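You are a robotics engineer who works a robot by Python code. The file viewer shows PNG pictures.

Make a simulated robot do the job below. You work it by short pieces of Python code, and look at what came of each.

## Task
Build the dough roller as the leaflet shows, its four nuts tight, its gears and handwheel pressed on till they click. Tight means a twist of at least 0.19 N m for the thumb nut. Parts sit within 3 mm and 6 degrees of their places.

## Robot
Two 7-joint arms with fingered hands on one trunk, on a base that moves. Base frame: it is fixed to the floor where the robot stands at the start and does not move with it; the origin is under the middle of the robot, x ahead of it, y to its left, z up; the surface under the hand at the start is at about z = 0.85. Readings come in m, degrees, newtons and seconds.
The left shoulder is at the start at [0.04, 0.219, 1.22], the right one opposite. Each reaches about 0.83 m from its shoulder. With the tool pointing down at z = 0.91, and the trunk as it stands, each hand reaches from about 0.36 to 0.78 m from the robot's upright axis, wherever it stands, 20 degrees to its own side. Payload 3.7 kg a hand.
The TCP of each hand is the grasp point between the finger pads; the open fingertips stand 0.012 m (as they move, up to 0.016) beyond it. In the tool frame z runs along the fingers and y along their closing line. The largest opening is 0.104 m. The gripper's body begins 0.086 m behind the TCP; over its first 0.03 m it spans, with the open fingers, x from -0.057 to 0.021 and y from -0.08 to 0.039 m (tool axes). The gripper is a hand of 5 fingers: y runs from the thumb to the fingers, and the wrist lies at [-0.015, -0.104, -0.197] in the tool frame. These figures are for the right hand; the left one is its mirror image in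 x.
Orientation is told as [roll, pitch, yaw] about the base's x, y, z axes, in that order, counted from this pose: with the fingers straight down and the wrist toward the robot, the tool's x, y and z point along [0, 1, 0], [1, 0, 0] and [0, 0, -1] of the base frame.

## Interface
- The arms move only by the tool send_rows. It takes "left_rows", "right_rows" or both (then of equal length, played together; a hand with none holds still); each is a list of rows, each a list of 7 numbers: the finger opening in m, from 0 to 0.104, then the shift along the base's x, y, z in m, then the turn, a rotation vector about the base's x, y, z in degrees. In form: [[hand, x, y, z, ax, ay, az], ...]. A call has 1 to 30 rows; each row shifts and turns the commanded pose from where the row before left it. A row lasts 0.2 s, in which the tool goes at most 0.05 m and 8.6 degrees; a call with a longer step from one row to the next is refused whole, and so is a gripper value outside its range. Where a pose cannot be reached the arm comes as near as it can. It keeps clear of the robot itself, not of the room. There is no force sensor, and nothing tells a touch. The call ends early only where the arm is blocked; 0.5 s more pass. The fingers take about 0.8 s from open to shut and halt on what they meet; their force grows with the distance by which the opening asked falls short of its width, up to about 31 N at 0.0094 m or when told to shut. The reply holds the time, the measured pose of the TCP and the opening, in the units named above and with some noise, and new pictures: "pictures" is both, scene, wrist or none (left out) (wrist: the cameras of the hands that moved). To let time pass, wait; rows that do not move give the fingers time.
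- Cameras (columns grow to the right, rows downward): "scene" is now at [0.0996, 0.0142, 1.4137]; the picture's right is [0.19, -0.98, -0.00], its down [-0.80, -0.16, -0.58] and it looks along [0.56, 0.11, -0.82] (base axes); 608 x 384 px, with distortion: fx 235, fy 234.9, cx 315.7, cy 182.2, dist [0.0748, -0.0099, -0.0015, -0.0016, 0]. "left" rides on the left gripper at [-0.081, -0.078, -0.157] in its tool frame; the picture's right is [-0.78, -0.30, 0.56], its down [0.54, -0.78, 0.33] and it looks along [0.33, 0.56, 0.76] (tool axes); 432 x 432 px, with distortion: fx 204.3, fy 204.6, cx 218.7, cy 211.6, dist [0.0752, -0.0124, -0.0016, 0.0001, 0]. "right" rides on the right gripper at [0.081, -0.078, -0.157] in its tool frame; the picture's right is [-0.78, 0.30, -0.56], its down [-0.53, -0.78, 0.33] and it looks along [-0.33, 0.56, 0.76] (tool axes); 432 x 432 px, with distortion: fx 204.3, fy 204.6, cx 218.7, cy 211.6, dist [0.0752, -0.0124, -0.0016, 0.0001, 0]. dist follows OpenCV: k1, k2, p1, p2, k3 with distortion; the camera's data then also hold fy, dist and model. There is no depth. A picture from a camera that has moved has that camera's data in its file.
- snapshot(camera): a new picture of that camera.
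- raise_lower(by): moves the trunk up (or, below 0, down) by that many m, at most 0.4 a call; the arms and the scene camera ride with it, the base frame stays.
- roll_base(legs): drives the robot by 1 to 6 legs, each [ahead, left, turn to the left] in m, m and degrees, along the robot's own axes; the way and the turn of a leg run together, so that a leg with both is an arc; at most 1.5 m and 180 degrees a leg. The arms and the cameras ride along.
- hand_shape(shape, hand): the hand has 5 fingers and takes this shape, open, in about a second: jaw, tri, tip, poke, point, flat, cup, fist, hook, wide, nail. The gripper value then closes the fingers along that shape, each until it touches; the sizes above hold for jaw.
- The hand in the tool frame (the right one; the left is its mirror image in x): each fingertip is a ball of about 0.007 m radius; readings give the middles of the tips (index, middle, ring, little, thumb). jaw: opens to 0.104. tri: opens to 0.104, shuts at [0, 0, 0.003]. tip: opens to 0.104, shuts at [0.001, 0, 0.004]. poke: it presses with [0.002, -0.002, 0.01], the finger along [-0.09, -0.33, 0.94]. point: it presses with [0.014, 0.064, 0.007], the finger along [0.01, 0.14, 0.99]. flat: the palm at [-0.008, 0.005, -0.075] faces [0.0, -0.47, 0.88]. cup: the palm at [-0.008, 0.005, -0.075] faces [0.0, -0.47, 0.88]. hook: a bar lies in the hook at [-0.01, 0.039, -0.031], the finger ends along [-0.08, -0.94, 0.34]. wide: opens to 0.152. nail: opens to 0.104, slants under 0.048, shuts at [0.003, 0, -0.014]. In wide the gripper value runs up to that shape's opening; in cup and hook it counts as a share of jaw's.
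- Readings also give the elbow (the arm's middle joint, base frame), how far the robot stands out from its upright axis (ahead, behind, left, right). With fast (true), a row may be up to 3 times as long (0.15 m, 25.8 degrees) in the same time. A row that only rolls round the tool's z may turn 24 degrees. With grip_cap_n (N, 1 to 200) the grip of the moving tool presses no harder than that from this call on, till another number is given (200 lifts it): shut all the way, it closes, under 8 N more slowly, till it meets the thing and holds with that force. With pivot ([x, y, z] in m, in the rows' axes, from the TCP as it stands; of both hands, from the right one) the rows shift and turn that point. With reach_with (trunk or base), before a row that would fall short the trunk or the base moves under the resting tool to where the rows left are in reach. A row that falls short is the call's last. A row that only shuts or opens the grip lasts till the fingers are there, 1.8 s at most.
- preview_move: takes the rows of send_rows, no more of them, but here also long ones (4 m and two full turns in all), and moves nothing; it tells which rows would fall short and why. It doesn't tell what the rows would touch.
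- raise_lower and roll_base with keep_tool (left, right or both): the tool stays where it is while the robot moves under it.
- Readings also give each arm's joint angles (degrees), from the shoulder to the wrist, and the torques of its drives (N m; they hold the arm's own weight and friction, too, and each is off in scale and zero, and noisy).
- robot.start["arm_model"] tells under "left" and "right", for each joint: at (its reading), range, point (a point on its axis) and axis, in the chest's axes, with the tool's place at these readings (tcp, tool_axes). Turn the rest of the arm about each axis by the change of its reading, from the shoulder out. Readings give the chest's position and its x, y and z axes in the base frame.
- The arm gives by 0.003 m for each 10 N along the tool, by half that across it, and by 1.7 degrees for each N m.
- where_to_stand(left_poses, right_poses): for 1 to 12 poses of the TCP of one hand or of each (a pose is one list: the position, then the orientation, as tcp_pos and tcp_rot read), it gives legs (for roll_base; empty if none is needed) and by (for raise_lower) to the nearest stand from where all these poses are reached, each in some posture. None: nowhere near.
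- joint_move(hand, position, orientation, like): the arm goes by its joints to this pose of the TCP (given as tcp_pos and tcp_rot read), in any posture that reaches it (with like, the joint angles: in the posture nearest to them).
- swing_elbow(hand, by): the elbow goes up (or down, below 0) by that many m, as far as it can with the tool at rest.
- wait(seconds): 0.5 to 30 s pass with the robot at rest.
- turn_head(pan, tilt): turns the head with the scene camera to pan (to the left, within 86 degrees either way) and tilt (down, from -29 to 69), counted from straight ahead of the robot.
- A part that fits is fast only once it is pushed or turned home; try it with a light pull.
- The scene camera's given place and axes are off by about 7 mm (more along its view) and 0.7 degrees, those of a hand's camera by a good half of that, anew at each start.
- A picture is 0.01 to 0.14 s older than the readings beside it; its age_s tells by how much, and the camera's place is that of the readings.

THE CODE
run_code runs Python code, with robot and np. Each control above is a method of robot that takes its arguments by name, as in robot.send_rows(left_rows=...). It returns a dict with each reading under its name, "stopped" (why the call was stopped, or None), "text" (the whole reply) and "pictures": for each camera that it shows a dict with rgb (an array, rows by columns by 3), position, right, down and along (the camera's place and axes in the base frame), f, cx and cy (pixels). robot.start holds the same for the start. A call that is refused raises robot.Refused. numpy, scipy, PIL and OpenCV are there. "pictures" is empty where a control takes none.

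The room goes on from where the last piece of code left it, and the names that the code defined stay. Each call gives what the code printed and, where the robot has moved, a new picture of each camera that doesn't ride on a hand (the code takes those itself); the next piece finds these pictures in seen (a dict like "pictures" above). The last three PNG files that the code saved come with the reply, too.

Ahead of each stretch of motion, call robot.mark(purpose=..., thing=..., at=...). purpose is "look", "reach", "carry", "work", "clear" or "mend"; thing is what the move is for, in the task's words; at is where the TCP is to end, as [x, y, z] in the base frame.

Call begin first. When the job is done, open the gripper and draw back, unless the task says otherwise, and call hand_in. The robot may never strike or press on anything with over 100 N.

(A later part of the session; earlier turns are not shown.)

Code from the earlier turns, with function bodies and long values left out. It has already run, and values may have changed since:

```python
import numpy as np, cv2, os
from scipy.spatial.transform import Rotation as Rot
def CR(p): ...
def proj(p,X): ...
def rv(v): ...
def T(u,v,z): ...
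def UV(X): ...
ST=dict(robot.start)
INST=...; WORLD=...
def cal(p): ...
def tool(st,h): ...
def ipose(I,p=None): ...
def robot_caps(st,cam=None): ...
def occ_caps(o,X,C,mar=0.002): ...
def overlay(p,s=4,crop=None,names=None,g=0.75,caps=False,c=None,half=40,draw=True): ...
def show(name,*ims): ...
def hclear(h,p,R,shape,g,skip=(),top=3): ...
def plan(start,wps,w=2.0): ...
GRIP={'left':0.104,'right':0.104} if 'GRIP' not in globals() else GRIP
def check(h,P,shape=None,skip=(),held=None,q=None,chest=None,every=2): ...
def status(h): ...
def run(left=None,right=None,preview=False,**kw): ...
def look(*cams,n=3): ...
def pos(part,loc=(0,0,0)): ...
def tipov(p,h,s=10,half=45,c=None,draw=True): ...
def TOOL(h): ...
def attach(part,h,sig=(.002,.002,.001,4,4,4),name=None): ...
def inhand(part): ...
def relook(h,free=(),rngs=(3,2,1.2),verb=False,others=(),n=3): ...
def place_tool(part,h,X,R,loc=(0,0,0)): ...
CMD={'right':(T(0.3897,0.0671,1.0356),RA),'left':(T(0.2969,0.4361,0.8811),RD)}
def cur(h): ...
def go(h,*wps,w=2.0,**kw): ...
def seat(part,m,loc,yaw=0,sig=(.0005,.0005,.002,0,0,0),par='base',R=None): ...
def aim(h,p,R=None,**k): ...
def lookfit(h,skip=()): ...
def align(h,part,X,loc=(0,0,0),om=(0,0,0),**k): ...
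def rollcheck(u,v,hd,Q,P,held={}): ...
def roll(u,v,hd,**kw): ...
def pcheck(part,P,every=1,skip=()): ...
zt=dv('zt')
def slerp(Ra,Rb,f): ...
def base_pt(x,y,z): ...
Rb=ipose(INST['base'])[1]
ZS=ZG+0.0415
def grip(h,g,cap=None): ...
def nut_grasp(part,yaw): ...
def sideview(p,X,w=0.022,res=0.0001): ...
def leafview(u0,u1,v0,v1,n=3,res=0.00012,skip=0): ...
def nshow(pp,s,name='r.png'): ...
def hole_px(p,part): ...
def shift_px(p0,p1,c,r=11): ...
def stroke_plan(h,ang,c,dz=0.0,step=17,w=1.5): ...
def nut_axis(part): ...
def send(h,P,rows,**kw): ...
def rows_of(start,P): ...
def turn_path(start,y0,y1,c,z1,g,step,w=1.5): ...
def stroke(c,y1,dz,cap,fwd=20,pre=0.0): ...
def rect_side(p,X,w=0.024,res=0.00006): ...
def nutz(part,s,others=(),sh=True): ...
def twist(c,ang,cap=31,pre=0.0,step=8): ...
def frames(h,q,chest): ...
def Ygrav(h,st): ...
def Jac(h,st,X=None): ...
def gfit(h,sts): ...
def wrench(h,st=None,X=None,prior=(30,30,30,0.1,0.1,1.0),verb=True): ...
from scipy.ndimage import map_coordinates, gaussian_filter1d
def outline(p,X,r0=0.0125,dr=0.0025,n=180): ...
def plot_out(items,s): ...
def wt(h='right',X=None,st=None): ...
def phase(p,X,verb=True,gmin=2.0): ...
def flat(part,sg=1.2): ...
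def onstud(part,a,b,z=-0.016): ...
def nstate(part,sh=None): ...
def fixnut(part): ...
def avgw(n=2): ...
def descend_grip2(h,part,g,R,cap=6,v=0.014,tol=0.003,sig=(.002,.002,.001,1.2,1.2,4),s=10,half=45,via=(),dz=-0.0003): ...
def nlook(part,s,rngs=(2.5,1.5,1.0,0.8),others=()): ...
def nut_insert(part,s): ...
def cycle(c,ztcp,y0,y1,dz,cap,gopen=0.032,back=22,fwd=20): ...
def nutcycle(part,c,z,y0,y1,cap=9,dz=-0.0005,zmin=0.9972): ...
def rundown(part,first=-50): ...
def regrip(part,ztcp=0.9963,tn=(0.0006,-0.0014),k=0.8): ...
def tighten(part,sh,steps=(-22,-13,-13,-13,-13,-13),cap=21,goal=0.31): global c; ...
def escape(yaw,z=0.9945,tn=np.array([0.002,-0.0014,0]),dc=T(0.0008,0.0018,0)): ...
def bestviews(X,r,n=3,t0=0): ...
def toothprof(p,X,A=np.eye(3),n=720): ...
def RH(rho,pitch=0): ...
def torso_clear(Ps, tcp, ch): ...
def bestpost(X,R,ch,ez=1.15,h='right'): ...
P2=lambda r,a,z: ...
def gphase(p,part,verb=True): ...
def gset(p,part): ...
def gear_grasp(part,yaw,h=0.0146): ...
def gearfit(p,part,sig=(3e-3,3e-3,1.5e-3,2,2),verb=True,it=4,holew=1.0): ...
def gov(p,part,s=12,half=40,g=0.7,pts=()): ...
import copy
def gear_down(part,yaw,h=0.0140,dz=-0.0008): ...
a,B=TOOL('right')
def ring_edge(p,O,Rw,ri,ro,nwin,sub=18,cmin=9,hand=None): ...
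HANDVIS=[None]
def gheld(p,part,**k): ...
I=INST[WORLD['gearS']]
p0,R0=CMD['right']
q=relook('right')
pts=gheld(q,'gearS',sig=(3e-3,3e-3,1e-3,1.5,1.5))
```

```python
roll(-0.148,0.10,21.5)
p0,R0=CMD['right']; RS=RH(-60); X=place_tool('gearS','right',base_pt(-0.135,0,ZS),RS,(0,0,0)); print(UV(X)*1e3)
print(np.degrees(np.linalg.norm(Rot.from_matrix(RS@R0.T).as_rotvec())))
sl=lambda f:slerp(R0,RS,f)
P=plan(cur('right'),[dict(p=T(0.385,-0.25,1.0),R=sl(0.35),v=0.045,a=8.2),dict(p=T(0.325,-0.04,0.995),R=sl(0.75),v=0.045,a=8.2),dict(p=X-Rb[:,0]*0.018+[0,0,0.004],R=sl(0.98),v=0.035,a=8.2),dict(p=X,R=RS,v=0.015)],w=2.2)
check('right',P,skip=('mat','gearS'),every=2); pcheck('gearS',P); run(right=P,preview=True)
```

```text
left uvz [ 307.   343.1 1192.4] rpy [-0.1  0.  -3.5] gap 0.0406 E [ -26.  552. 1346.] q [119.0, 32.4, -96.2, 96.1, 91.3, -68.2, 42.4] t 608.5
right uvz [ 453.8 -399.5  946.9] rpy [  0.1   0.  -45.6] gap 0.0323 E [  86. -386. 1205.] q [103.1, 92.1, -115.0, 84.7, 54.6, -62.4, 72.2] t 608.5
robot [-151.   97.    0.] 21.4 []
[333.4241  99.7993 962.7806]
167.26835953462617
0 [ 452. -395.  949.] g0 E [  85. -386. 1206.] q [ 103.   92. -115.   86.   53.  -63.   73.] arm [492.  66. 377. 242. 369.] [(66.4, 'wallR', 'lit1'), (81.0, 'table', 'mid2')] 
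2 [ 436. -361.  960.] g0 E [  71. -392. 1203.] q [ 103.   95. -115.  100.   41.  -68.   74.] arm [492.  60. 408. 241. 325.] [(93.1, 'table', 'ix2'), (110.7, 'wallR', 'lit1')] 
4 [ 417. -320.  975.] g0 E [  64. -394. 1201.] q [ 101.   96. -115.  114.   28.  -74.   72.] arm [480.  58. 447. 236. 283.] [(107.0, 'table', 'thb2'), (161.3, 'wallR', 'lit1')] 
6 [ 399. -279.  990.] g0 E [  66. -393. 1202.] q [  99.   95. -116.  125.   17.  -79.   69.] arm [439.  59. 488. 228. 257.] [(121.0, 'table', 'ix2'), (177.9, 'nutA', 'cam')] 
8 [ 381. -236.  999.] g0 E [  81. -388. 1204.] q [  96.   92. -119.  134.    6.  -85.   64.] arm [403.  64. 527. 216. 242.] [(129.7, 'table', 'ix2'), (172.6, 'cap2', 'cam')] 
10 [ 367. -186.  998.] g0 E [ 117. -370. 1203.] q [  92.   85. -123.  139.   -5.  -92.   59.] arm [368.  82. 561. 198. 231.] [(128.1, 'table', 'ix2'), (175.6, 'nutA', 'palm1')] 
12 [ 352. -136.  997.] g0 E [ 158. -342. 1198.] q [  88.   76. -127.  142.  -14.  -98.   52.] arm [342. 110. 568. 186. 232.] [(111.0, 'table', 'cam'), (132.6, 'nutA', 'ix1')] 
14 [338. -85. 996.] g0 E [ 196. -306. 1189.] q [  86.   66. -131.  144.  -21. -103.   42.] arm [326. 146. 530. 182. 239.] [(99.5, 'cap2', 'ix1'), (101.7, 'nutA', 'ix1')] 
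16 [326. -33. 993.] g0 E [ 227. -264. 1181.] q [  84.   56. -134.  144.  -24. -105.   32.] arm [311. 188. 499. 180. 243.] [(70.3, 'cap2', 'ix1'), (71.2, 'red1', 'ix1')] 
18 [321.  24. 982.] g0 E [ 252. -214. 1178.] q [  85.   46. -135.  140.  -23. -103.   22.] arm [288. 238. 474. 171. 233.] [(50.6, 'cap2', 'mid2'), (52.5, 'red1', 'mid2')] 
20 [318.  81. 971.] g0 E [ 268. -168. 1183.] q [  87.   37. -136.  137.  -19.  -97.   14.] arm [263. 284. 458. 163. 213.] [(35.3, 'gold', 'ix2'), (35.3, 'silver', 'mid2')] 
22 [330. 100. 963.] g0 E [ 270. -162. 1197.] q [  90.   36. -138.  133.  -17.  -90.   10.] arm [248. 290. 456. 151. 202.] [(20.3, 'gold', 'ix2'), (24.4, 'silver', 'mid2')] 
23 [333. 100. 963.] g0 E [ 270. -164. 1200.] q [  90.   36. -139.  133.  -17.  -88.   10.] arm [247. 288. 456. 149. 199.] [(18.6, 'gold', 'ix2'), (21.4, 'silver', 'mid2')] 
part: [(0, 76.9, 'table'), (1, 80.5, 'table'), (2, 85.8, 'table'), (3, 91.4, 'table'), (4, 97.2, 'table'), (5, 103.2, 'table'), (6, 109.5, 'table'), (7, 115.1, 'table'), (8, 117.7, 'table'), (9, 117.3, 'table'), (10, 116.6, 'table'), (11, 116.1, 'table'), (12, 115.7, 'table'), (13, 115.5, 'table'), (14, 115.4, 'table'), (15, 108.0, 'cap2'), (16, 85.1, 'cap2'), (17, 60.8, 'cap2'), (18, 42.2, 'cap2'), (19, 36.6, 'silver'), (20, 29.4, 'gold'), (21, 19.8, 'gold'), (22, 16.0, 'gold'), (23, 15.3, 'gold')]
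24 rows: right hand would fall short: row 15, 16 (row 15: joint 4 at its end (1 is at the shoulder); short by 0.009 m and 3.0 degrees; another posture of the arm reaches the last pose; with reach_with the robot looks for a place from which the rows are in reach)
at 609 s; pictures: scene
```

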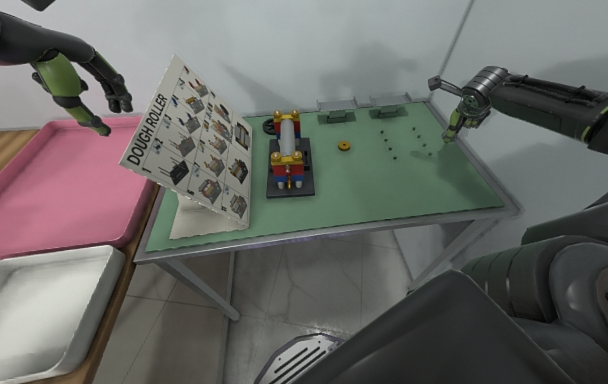

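```python
P=plan(cur('right'),[dict(p=T(0.425,-0.25,0.965),R=sl(0.35),v=0.045,a=8.2),dict(p=T(0.372,-0.06,0.965),R=sl(0.72),v=0.045,a=8.2),dict(p=T(0.330,0.045,0.965),R=sl(0.93),v=0.04,a=8.2),dict(p=X-Rb[:,0]*0.006,R=RS,v=0.025,a=8.2),dict(p=X,R=RS,v=0.01)],w=2.2)
check('right',P,skip=('mat','gearS'),every=2); pcheck('gearS',P); run(right=P,preview=True)
```

```text
0 [ 453. -395.  947.] g0 E [  86. -386. 1206.] q [ 103.   92. -115.   86.   53.  -62.   73.] arm [492.  66. 376. 241. 368.] [(66.7, 'wallR', 'lit1'), (79.9, 'table', 'mid2')] 
2 [ 446. -360.  952.] g0 E [  82. -387. 1205.] q [ 102.   92. -116.   97.   40.  -66.   75.] arm [492.  65. 398. 231. 318.] [(84.3, 'table', 'ix2'), (112.6, 'wallR', 'lit1')] 
4 [ 438. -318.  957.] g0 E [  87. -385. 1205.] q [ 100.   91. -118.  108.   27.  -70.   76.] arm [467.  67. 428. 216. 268.] [(88.7, 'table', 'thb2'), (164.1, 'wallR', 'lit1')] 
6 [ 430. -276.  962.] g0 E [ 100. -379. 1206.] q [  97.   89. -120.  117.   15.  -75.   74.] arm [420.  73. 458. 199. 231.] [(93.3, 'table', 'ix2'), (154.4, 'nutA', 'cam')] 
8 [ 420. -231.  965.] g0 E [ 120. -369. 1205.] q [  94.   84. -123.  124.    3.  -81.   70.] arm [377.  83. 490. 179. 206.] [(95.5, 'table', 'ix2'), (140.8, 'cap2', 'cam')] 
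10 [ 406. -181.  965.] g0 E [ 149. -349. 1202.] q [  91.   78. -127.  129.   -7.  -87.   64.] arm [340. 103. 524. 158. 193.] [(94.5, 'table', 'ix2'), (144.3, 'base', 'cam')] 
12 [ 392. -130.  965.] g0 E [ 180. -323. 1197.] q [  89.   70. -131.  132.  -15.  -92.   56.] arm [313. 129. 546. 144. 193.] [(69.8, 'table', 'cam'), (109.0, 'cap2', 'palm1')] 
14 [378. -80. 965.] g0 E [ 208. -292. 1191.] q [  87.   62. -135.  133.  -21.  -96.   46.] arm [295. 160. 518. 137. 199.] [(57.6, 'table', 'cam'), (74.0, 'red1', 'ix1')] 
16 [360. -31. 965.] g0 E [ 232. -257. 1189.] q [  87.   55. -138.  135.  -24.  -97.   36.] arm [285. 195. 494. 138. 210.] [(44.0, 'red1', 'mid1'), (44.2, 'cap2', 'mid1')] 
18 [341.  18. 965.] g0 E [ 251. -220. 1191.] q [  88.   47. -141.  136.  -25.  -96.   25.] arm [279. 232. 475. 146. 217.] [(35.7, 'red1', 'mid2'), (36.3, 'cap2', 'mid2')] 
20 [329.  68. 964.] g0 E [ 266. -179. 1198.] q [  90.   39. -142.  136.  -21.  -93.   16.] arm [266. 273. 460. 151. 212.] [(27.1, 'silver', 'mid2'), (28.1, 'gold', 'ix2')] 
22 [332.  99. 963.] g0 E [ 272. -155. 1206.] q [  92.   35. -141.  133.  -17.  -90.   12.] arm [249. 297. 454. 150. 201.] [(19.1, 'gold', 'ix2'), (22.9, 'silver', 'mid2')] 
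23 [333. 100. 963.] g0 E [ 272. -155. 1207.] q [  92.   35. -141.  133.  -17.  -89.   12.] arm [247. 297. 454. 149. 199.] [(18.6, 'gold', 'ix2'), (21.4, 'silver', 'mid2')] 
part: [(0, 75.8, 'table'), (1, 76.2, 'table'), (2, 76.9, 'table'), (3, 77.7, 'table'), (4, 78.8, 'table'), (5, 80.1, 'table'), (6, 81.6, 'table'), (7, 83.0, 'table'), (8, 83.4, 'table'), (9, 83.2, 'table'), (10, 83.2, 'table'), (11, 83.2, 'table'), (12, 83.5, 'table'), (13, 84.0, 'table'), (14, 84.5, 'table'), (15, 85.1, 'table'), (16, 70.8, 'red1'), (17, 48.3, 'red1'), (18, 29.4, 'red1'), (19, 27.1, 'red1'), (20, 19.4, 'silver'), (21, 17.5, 'gold'), (22, 15.4, 'gold'), (23, 15.3, 'gold')]
24 rows: every row is in reach
at 609 s; pictures: scene
```

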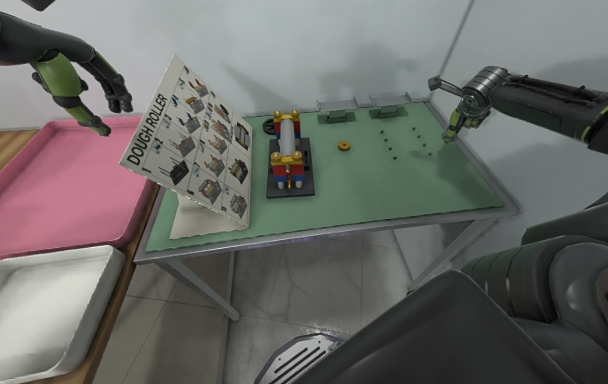

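```python
run(right=P); wt()
def bl(X): t,R=ipose(INST['base']); return R.T@(X-t)
def axstate(part,Z,H=0.0118):
    t,Rw=ipose(INST[WORLD[part]]); a=bl(t)-[0,0,Z]; d=Rb.T@(-Rw[:,2]); print('   inner face x %.2f  off y %.2f z %.2f  tilt yaw %.1f pitch %.1f'%(a[0]*1e3,a[1]*1e3,a[2]*1e3,np.degrees(np.arctan2(d[1],d[0])),np.degrees(np.arcsin(d[2])))); return a,d
q=relook('right',rngs=(5,4,3,2,1.2)); print('d',(UV(CR(q).T@q['d'][:3])*1e3).round(1),np.degrees(q['d'][3:]).round(2)); pts=gheld(q,'gearS',sig=(2e-3,2e-3,0.7e-3,1.5,1.5)); axstate('gearS',ZS)
show('r.png',overlay(q,2.2),gov(q,'gearS',9,55,pts=pts))
```

```text
right uvz [333.9  98.6 961.8] rpy [-89.9  29.9  86.6] gap 0.0321 E [ 250. -212. 1152.] q [77.4, 45.9, -123.6, 134.5, -22.0, -84.2, -3.6] t 614.5
   off [ 0.5 -1.2 -1. ] [0.1 0.1 0.3]
   F tool [-1.2  1.1  1.7] Mz -0.140
d [-0.6  0.5 -1. ] [ 0.   -0.06  0.05]
gearS d [-0.48  0.17  0.06] [-0.1  0.1] n 1 10 res out 0.08+-0.00 hole -0.00+-0.05
gearS in tool [-0.37 -0.82 14.33] z axis [ 0.013  0.014 -1.   ] x axis [0.738 0.674 0.019]
   inner face x -135.07  off y -0.77 z -1.99  tilt yaw -0.1 pitch 0.9
at 615 s; pictures: scene, r.png
```

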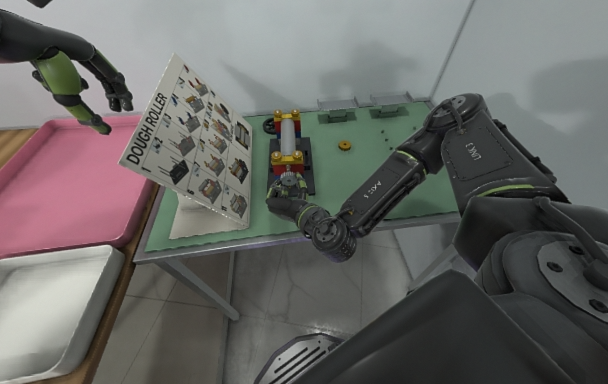

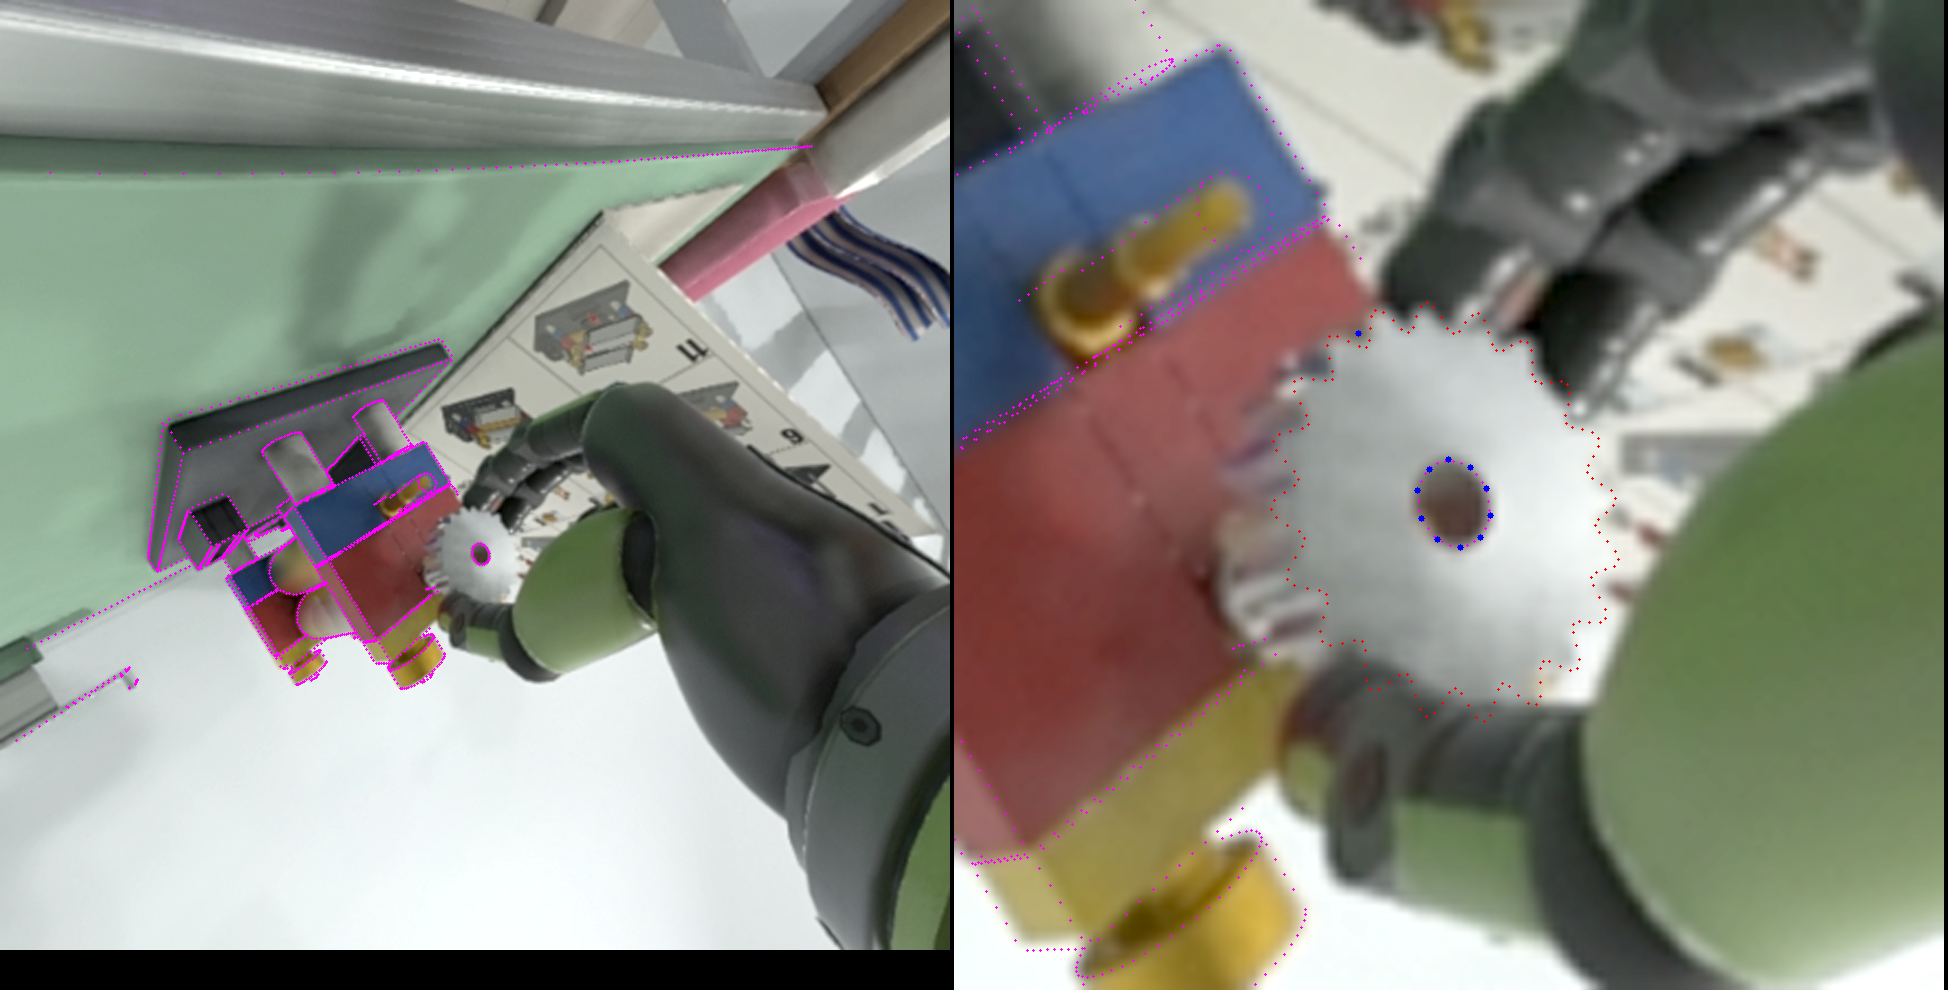

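```python
import inspect
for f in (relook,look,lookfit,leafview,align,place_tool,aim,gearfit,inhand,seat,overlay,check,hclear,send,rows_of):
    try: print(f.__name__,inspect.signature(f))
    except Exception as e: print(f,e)
status('right'); print(CMD['right'] if 'right' in CMD else CMD, GRIP)
print(list(WORLD.items()))
im=leafview(0,0.424,0,0.304)
print(type(im), getattr(im,'shape',None))
```

```text
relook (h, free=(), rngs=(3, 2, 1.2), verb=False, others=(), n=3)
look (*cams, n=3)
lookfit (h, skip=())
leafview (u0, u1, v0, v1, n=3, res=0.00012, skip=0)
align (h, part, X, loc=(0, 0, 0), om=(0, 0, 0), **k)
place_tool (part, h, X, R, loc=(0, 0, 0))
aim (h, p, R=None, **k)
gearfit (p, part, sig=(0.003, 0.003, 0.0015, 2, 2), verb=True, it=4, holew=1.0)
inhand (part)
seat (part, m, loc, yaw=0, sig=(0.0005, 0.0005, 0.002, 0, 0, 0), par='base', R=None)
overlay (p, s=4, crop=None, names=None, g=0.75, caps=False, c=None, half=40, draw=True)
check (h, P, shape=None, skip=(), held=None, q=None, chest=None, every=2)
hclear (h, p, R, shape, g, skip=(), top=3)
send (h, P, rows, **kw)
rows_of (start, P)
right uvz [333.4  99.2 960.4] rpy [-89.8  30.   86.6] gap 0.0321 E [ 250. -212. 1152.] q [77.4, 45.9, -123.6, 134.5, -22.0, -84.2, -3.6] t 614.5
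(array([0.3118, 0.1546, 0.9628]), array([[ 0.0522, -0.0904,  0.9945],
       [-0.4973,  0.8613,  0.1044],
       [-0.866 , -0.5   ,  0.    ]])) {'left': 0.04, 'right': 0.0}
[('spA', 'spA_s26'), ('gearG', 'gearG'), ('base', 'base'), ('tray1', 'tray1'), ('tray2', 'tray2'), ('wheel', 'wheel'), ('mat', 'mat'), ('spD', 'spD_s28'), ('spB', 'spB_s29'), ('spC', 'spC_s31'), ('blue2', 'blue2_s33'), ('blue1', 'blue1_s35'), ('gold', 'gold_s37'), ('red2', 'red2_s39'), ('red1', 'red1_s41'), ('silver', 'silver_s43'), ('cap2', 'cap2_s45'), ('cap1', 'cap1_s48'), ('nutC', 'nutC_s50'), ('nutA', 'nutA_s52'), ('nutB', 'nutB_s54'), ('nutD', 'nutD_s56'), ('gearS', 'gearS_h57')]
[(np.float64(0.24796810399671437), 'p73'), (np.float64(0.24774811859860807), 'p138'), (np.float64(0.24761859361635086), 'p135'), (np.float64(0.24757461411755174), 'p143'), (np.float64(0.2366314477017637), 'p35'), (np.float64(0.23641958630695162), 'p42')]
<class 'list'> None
at 615 s; pictures: none, as the robot has not moved
```

```python
print(len(im),[getattr(i,'shape',None) for i in im])
ims=leafview(0,0.424,0,0.304,n=1,res=0.00025)
show('leaf',ims[0])
```

```text
3 [(2534, 3534, 3), (2534, 3534, 3), (2534, 3534, 3)]
[(np.float64(0.24796810399671437), 'p73'), (np.float64(0.24774811859860807), 'p138'), (np.float64(0.24761859361635086), 'p135'), (np.float64(0.24757461411755174), 'p143'), (np.float64(0.2366314477017637), 'p35'), (np.float64(0.23641958630695162), 'p42')]
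Traceback (most recent call last):
  File "code256", line 3, in <module>
    show('leaf',ims[0])
    ~~~~^^^^^^^^^^^^^^^
ValueError: unknown file extension:
at 615 s; pictures: none, as the robot has not moved
```

```python
show('leaf.png',ims[0])
```

```text
at 615 s; pictures: leaf.png
```

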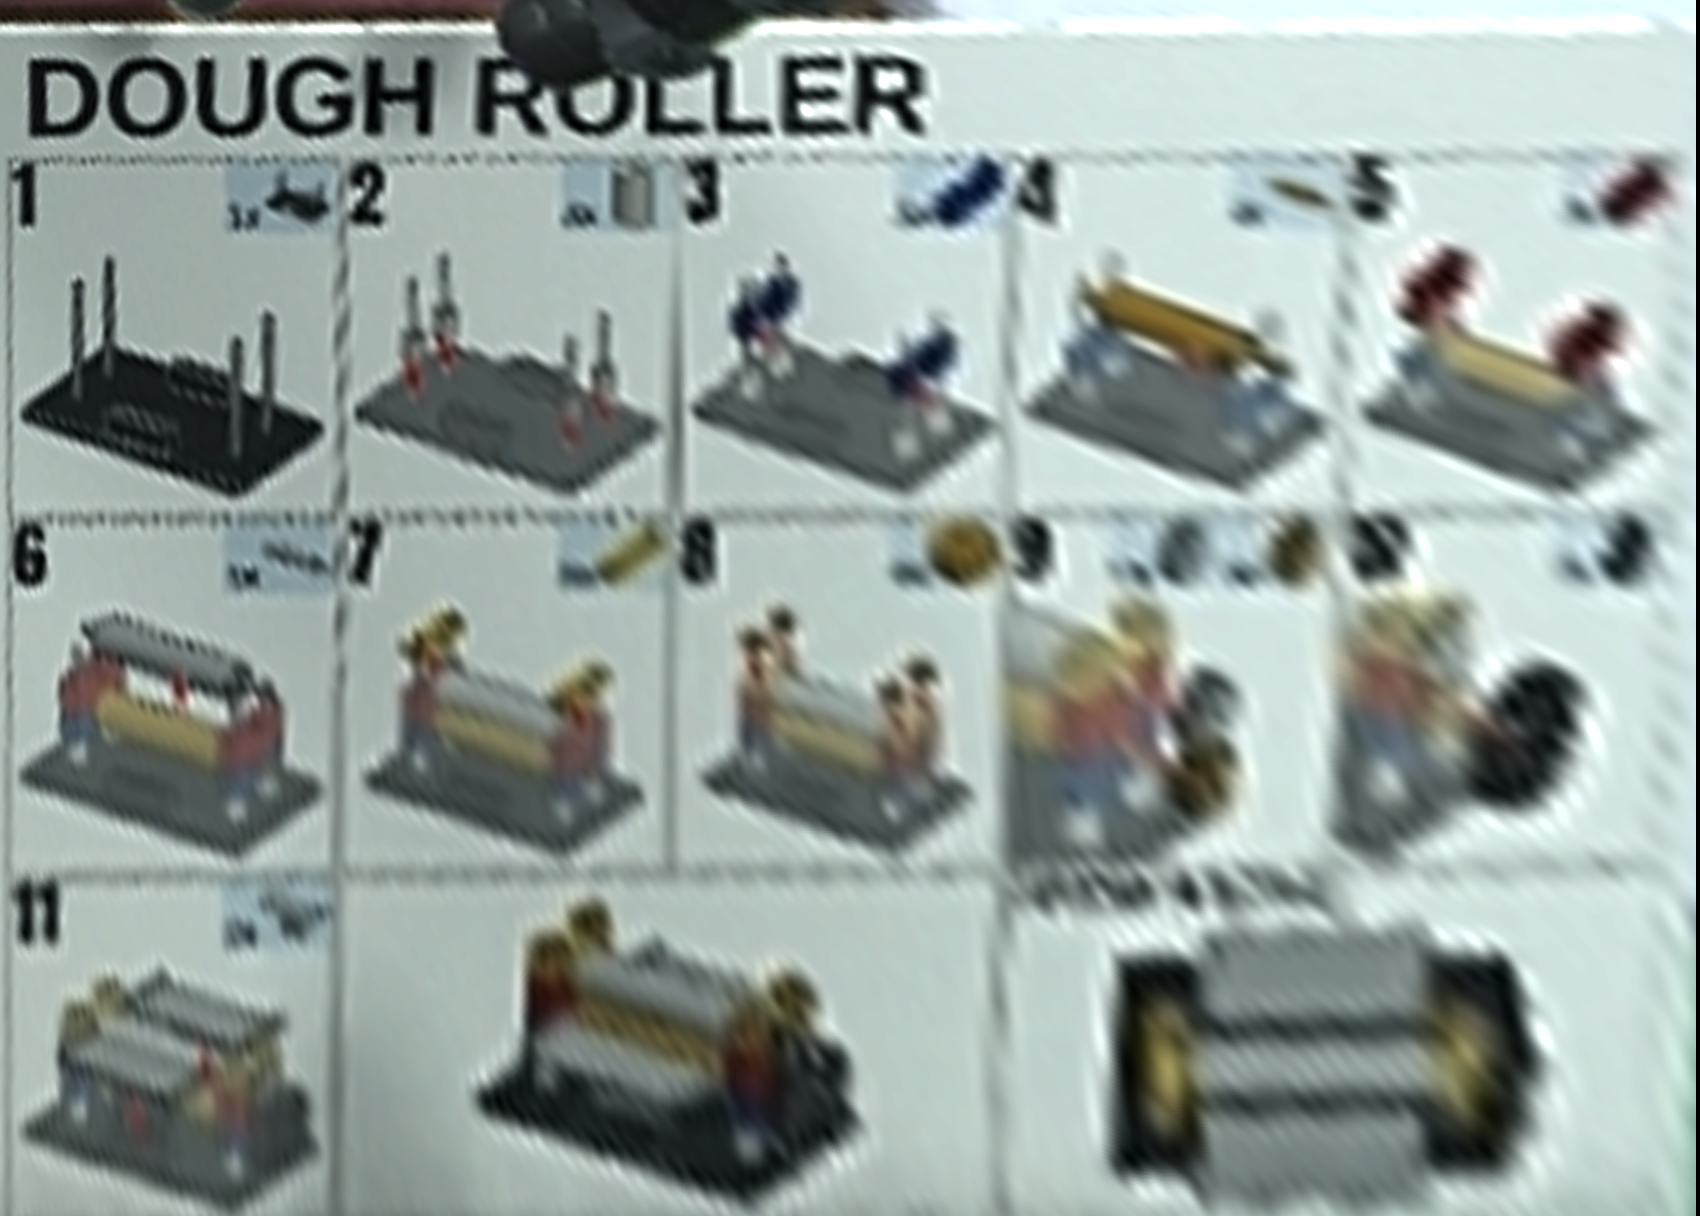

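```python
p=relook('right')
print(type(p))
pts=gheld(p,'gearS')
axstate('gearS',ZS)
show('a.png',overlay(p,3,draw=False)); show('b.png',gov(p,'gearS',s=8,half=70))
```

```text
<class 'dict'>
gearS d [0.01 0.18 0.24] [-0.1  0. ] n 1 10 res out 0.07+-0.00 hole -0.00+-0.06
gearS in tool [-0.25 -0.94 14.09] z axis [ 0.015  0.013 -1.   ] x axis [0.738 0.674 0.02 ]
   inner face x -135.33  off y -0.92 z -1.99  tilt yaw -0.0 pitch 0.9
at 615 s; pictures: a.png, b.png
```

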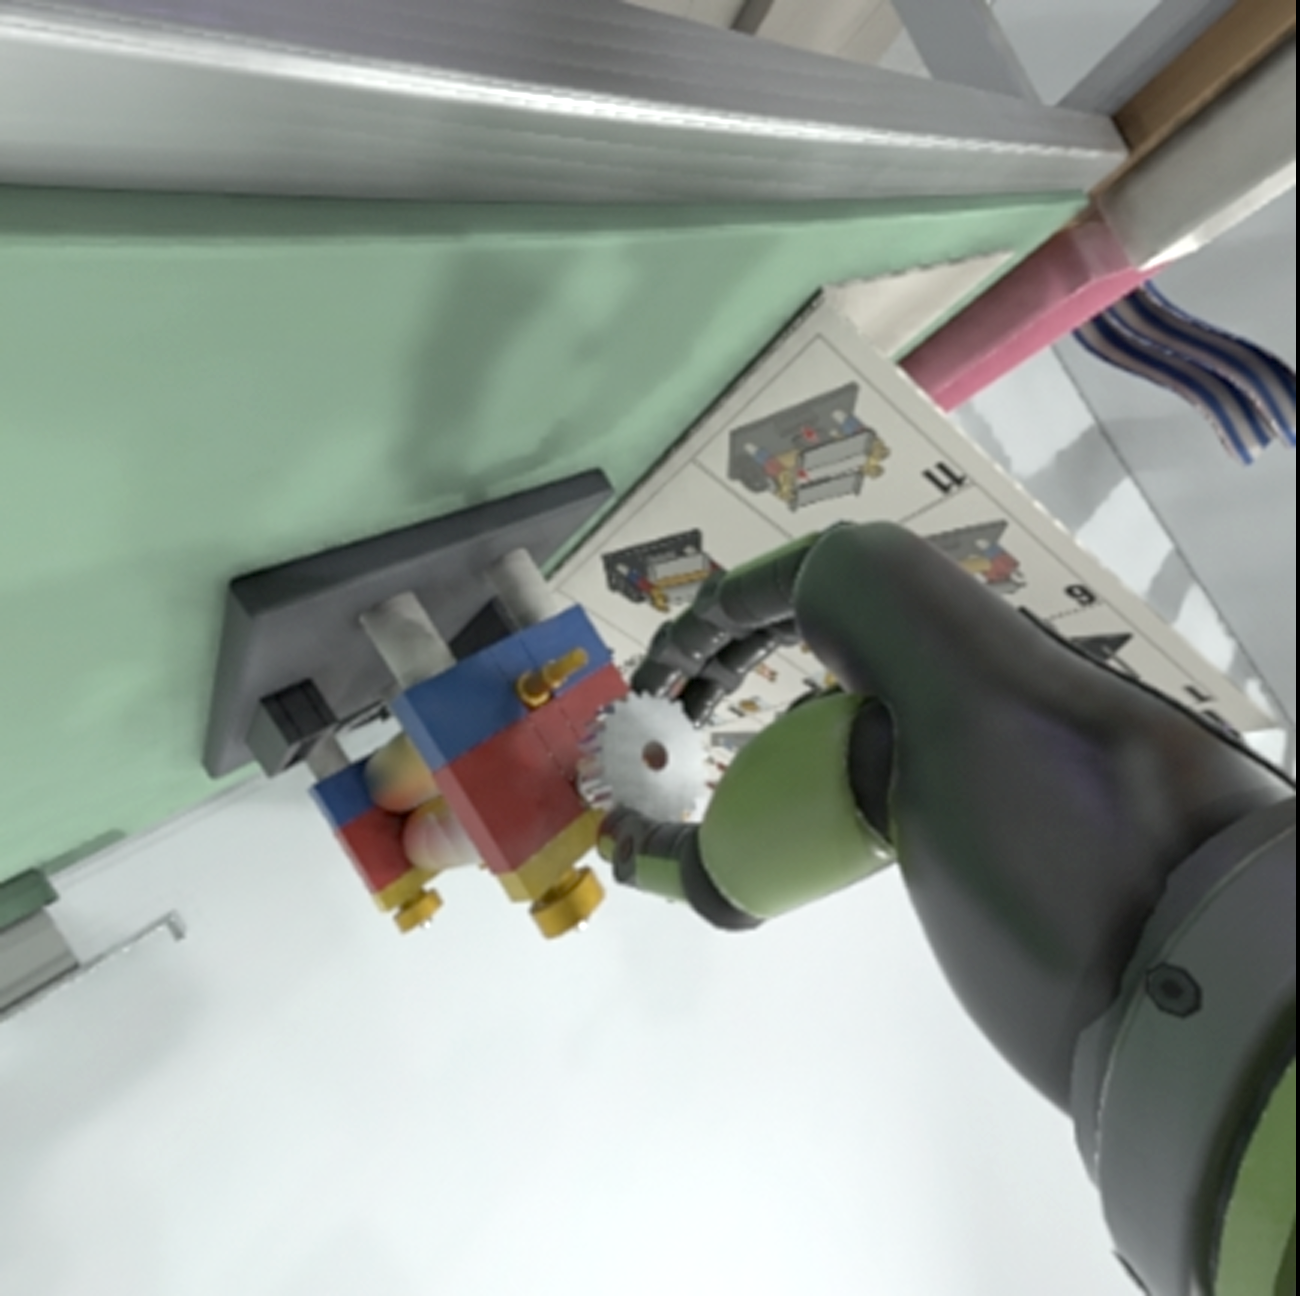

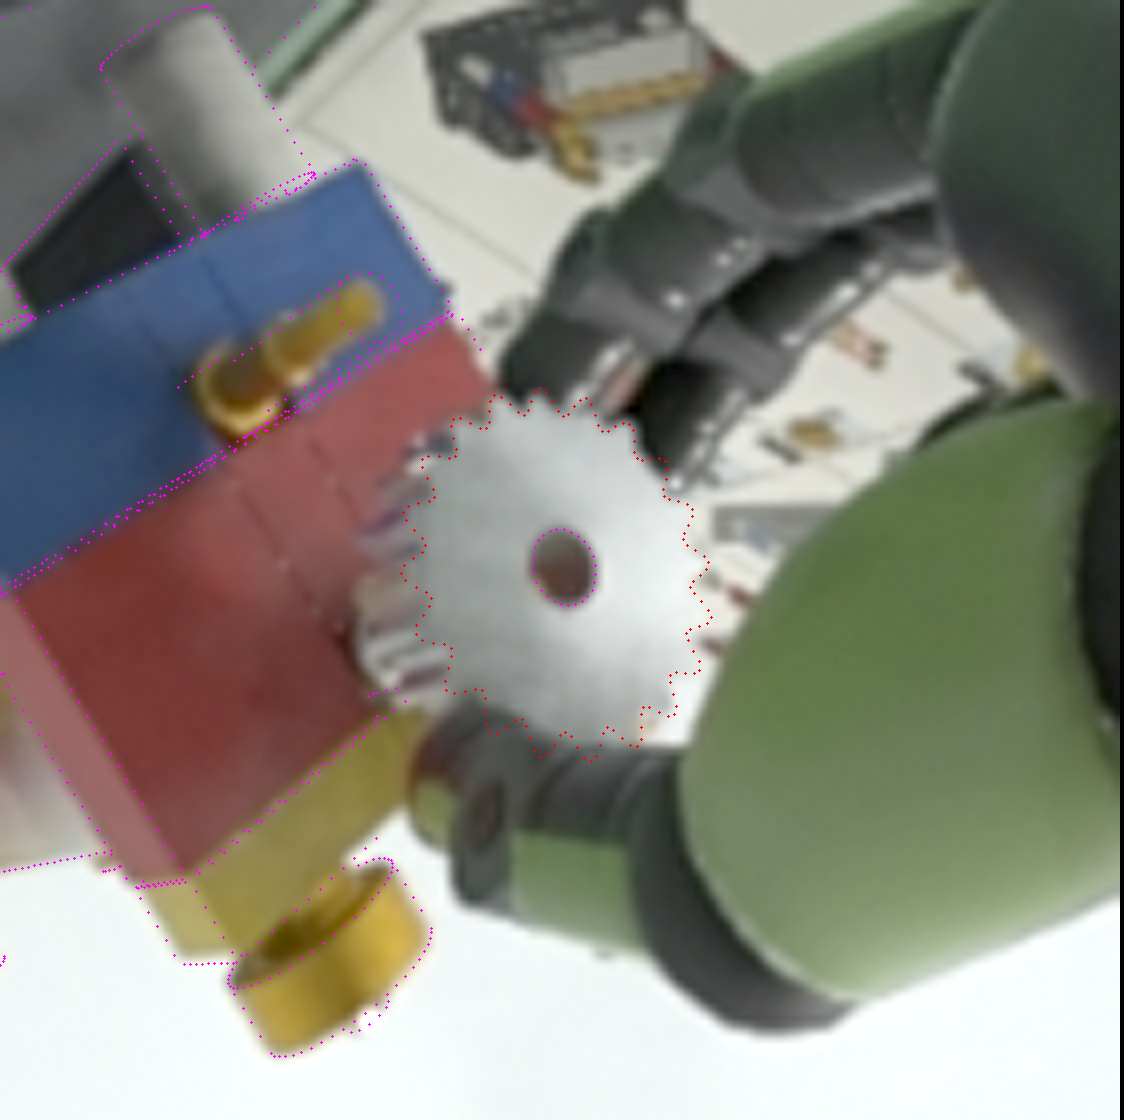

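```python
def axmove(dx=0,dy=0,dz=0,v=0.02,h='right',om=(0,0,0),**kw):
    p0,R0=CMD[h]; return go(h,dict(p=p0+Rb@np.array([dx,dy,dz])*1e-3,R=rv(Rb@np.array(om,float))@R0,v=v),**kw)
print(cur('right')); print(Rb.round(3))
P=plan(cur('right'),[dict(p=CMD['right'][0]+Rb@np.array([11,0.8,1.7])*1e-3,v=0.02)])
print(len(P),[ (bl(x[0])*1e3).round(1) for x in P])
```

```text
(array([0.3118, 0.1546, 0.9628]), array([[ 0.0522, -0.0904,  0.9945],
       [-0.4973,  0.8613,  0.1044],
       [-0.866 , -0.5   ,  0.    ]]), 0.0)
[[ 0.995 -0.104 -0.   ]
 [ 0.104  0.995 -0.   ]
 [ 0.     0.     1.   ]]
3 [array([-146.2,    0.5,  106.5]), array([-141.5,    0.8,  107.2]), array([-138.4,    1.1,  107.7])]
at 615 s; pictures: none, as the robot has not moved
```

```python
robot.mark(purpose='carry',thing='silver gear',at=[float(x) for x in base_pt(-0.119,0,ZS)])
w0=wt()
run(right=P)
p=relook('right'); pts=gheld(p,'gearS'); axstate('gearS',ZS); w1=wt()
ps=look('scene')
ps=ps[0] if isinstance(ps,(list,tuple)) else ps
show('b.png',gov(p,'gearS',s=8,half=60))
try: show('c.png',overlay(ps,12,c=base_pt(-0.12,0,ZS),half=40))
except Exception as e: print(e,type(ps))
```

```text
F tool [-1.2  1.1  1.7] Mz -0.140
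right uvz [344.9  98.5 964.8] rpy [-89.9  29.9  86.5] gap 0.0321 E [ 250. -216. 1154.] q [78.5, 46.8, -123.0, 133.2, -21.1, -81.6, -3.5] t 615.5
   off [ 0.5 -1.4  0.3] [0.1 0.1 0.2]
gearS d [ 0.08  0.13 -0.02] [-0.3 -0.8] n 5 10 res out -0.02+-0.17 hole 0.04+-0.11
gearS in tool [-0.02 -0.84 14.11] z axis [ 0.008  0.    -1.   ] x axis [0.738 0.674 0.006]
   inner face x -123.56  off y -0.70 z -0.47  tilt yaw 0.4 pitch 0.3
   F tool [-1.4  2.7  2.7] Mz -0.285
at 616 s; pictures: scene, b.png, c.png
```

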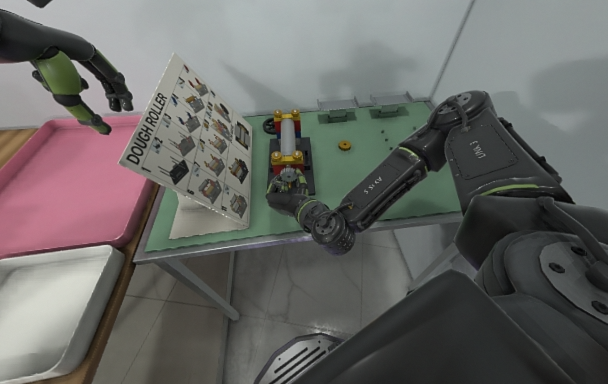

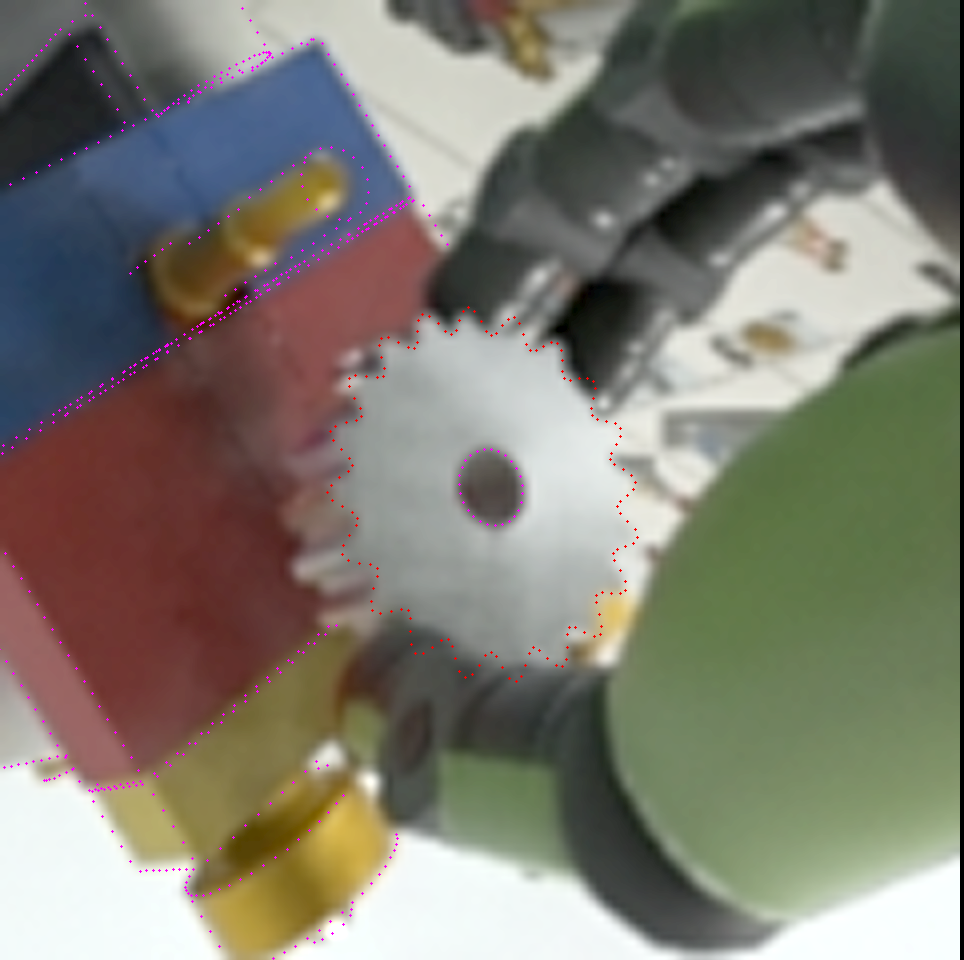

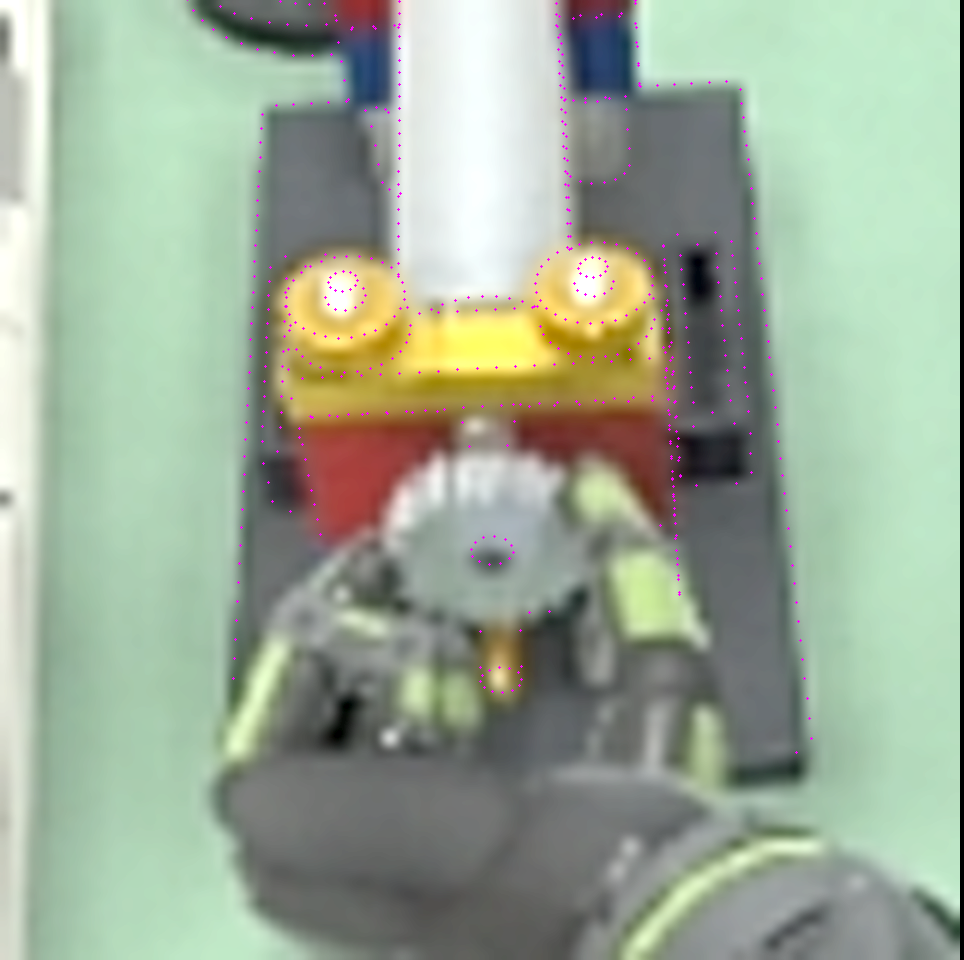

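```python
robot.mark(purpose='work',thing='silver gear',at=[float(x) for x in base_pt(-0.119,0,ZS)])
axmove(8,0.6,0.3,v=0.012)
p=relook('right'); pts=gheld(p,'gearS'); axstate('gearS',ZS); w1=wt()
show('b.png',gov(p,'gearS',s=8,half=60))
```

```text
right uvz [352.6  98.8 965.6] rpy [-89.8  29.9  86.7] gap 0.0321 E [ 250. -216. 1156.] q [79.1, 47.4, -122.8, 132.4, -20.6, -79.9, -3.4] t 616.4
   off [ 0.1 -1.2  0.8] [0.1 0.2 0.3]
gearS d [ 0.01 -0.22 -0.14] [-0.4 -0.4] n 5 10 res out -0.02+-0.07 hole 0.01+-0.05
gearS in tool [-0.16 -0.54 14.25] z axis [ 0.008 -0.01  -1.   ] x axis [ 0.738  0.674 -0.001]
   inner face x -116.67  off y 0.04 z 0.47  tilt yaw 1.0 pitch 0.0
   F tool [-1.7  1.5  3.5] Mz -0.262
at 616 s; pictures: scene, b.png
```

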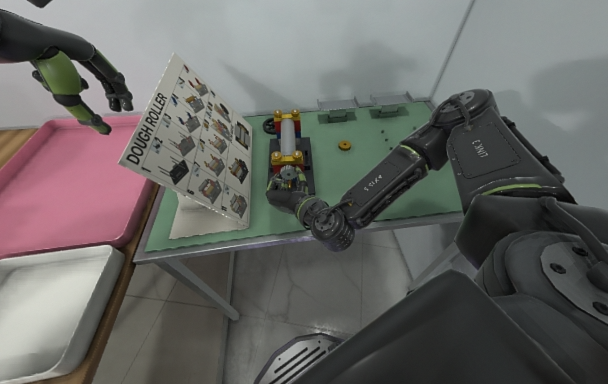

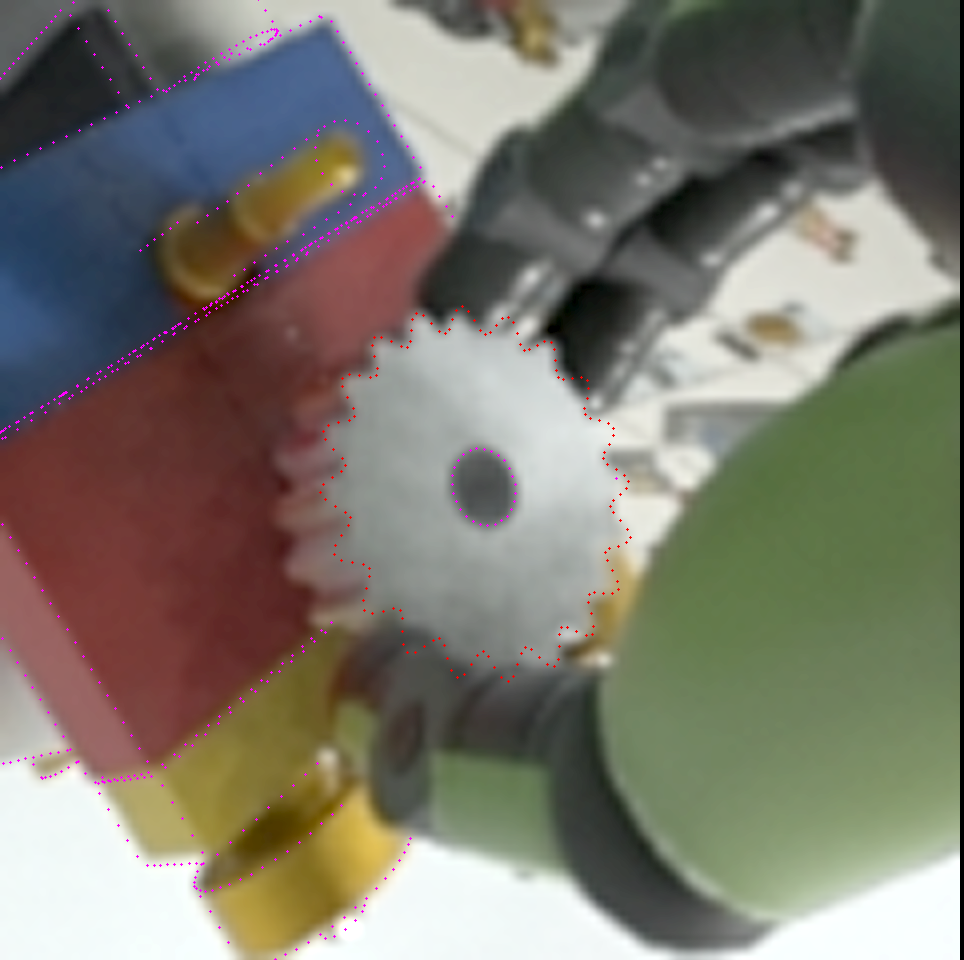

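```python
def gstate(part,Z,img=True,half=60):
    p=relook('right'); pts=gheld(p,part); a,d=axstate(part,Z); w=wt(); print('   TCP bl',(bl(tool(ST,'right')[0])*1e3).round(1),'cmd',(bl(CMD['right'][0])*1e3).round(1))
    if img: show('b.png',gov(p,part,s=8,half=half))
    return p
axmove(7,0,-0.3,v=0.012)
p=gstate('gearS',ZS)
```

```text
right uvz [360.5  97.4 963. ] rpy [-89.9  29.9  86.5] gap 0.0321 E [ 248. -221. 1160.] q [79.5, 48.2, -122.6, 131.4, -20.5, -78.1, -3.2] t 617.3
   off [ 1.  -2.2 -1.5] [0.1 0.1 0.2]
gearS d [0.01 0.66 1.11] [ 1. -0.] n 7 10 res out 0.04+-0.17 hole 0.04+-0.08
gearS in tool [ 0.43 -1.18 13.14] z axis [-0.004  0.003 -1.   ] x axis [ 0.738  0.674 -0.001]
   inner face x -110.47  off y -1.71 z -0.23  tilt yaw -0.0 pitch -0.2
   F tool [-1.   1.1  3.2] Mz -0.179
   TCP bl [-122.3   -0.4  106.2] cmd [-123.4    1.7  107.7]
at 617 s; pictures: scene, b.png
```

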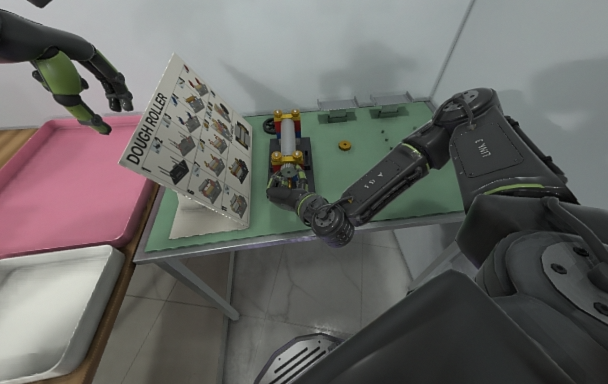

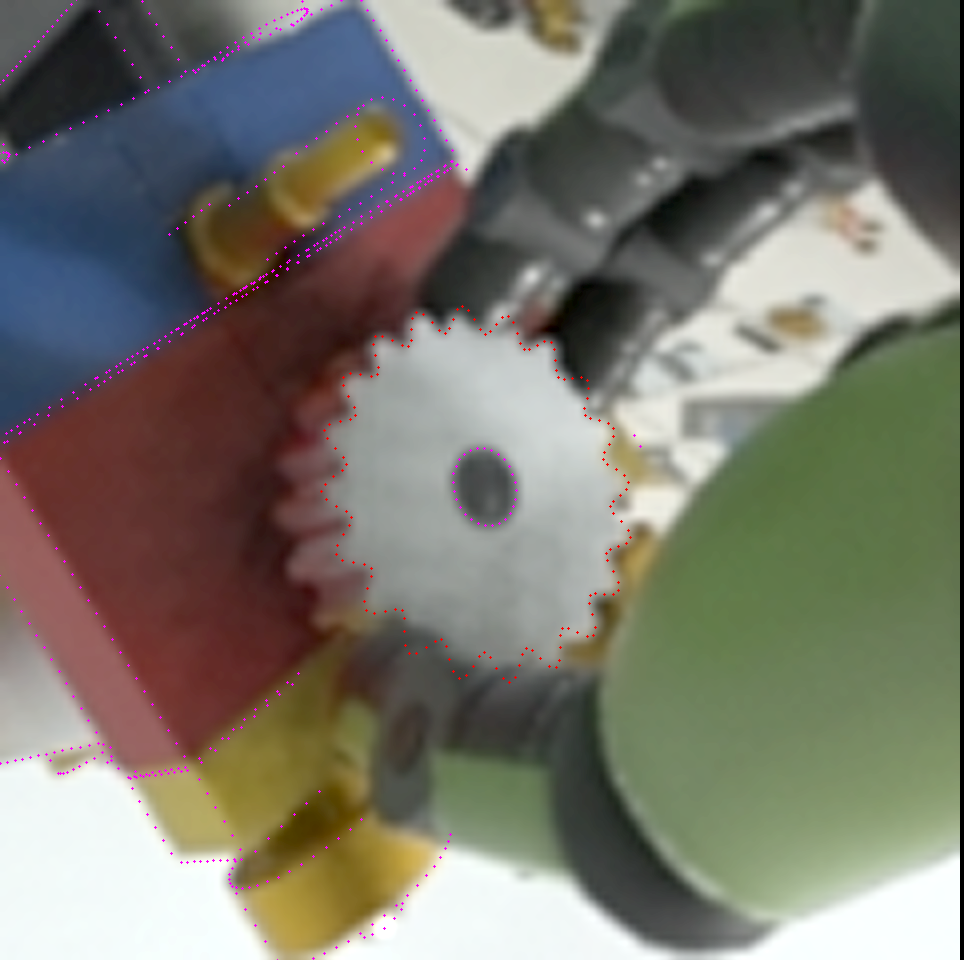

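```python
axmove(5,0.3,0.2,v=0.01,grip_cap_n=22)
p=gstate('gearS',ZS)
```

```text
right uvz [363.9  97.1 963.7] rpy [-89.9  29.9  86.5] gap 0.0283 E [ 249. -222. 1166.] q [80.3, 47.9, -123.3, 130.4, -20.2, -77.4, -2.5] t 618.3
   off [-0.6 -2.4 -1. ] [0.1 0.1 0.2]
gearS d [ 0.5  -0.8  -0.55] [0.3 0.8] n 8 10 res out -0.04+-0.24 hole -0.02+-0.72
gearS in tool [ 0.18 -0.42 13.69] z axis [ 0.003  0.017 -1.   ] x axis [0.738 0.674 0.013]
   inner face x -104.70  off y -0.40 z -0.80  tilt yaw -0.5 pitch 0.5
   F tool [-1.3  2.7  3. ] Mz -0.354
   TCP bl [-118.8   -0.5  106.9] cmd [-118.4    2.   107.9]
at 618 s; pictures: scene, b.png
```

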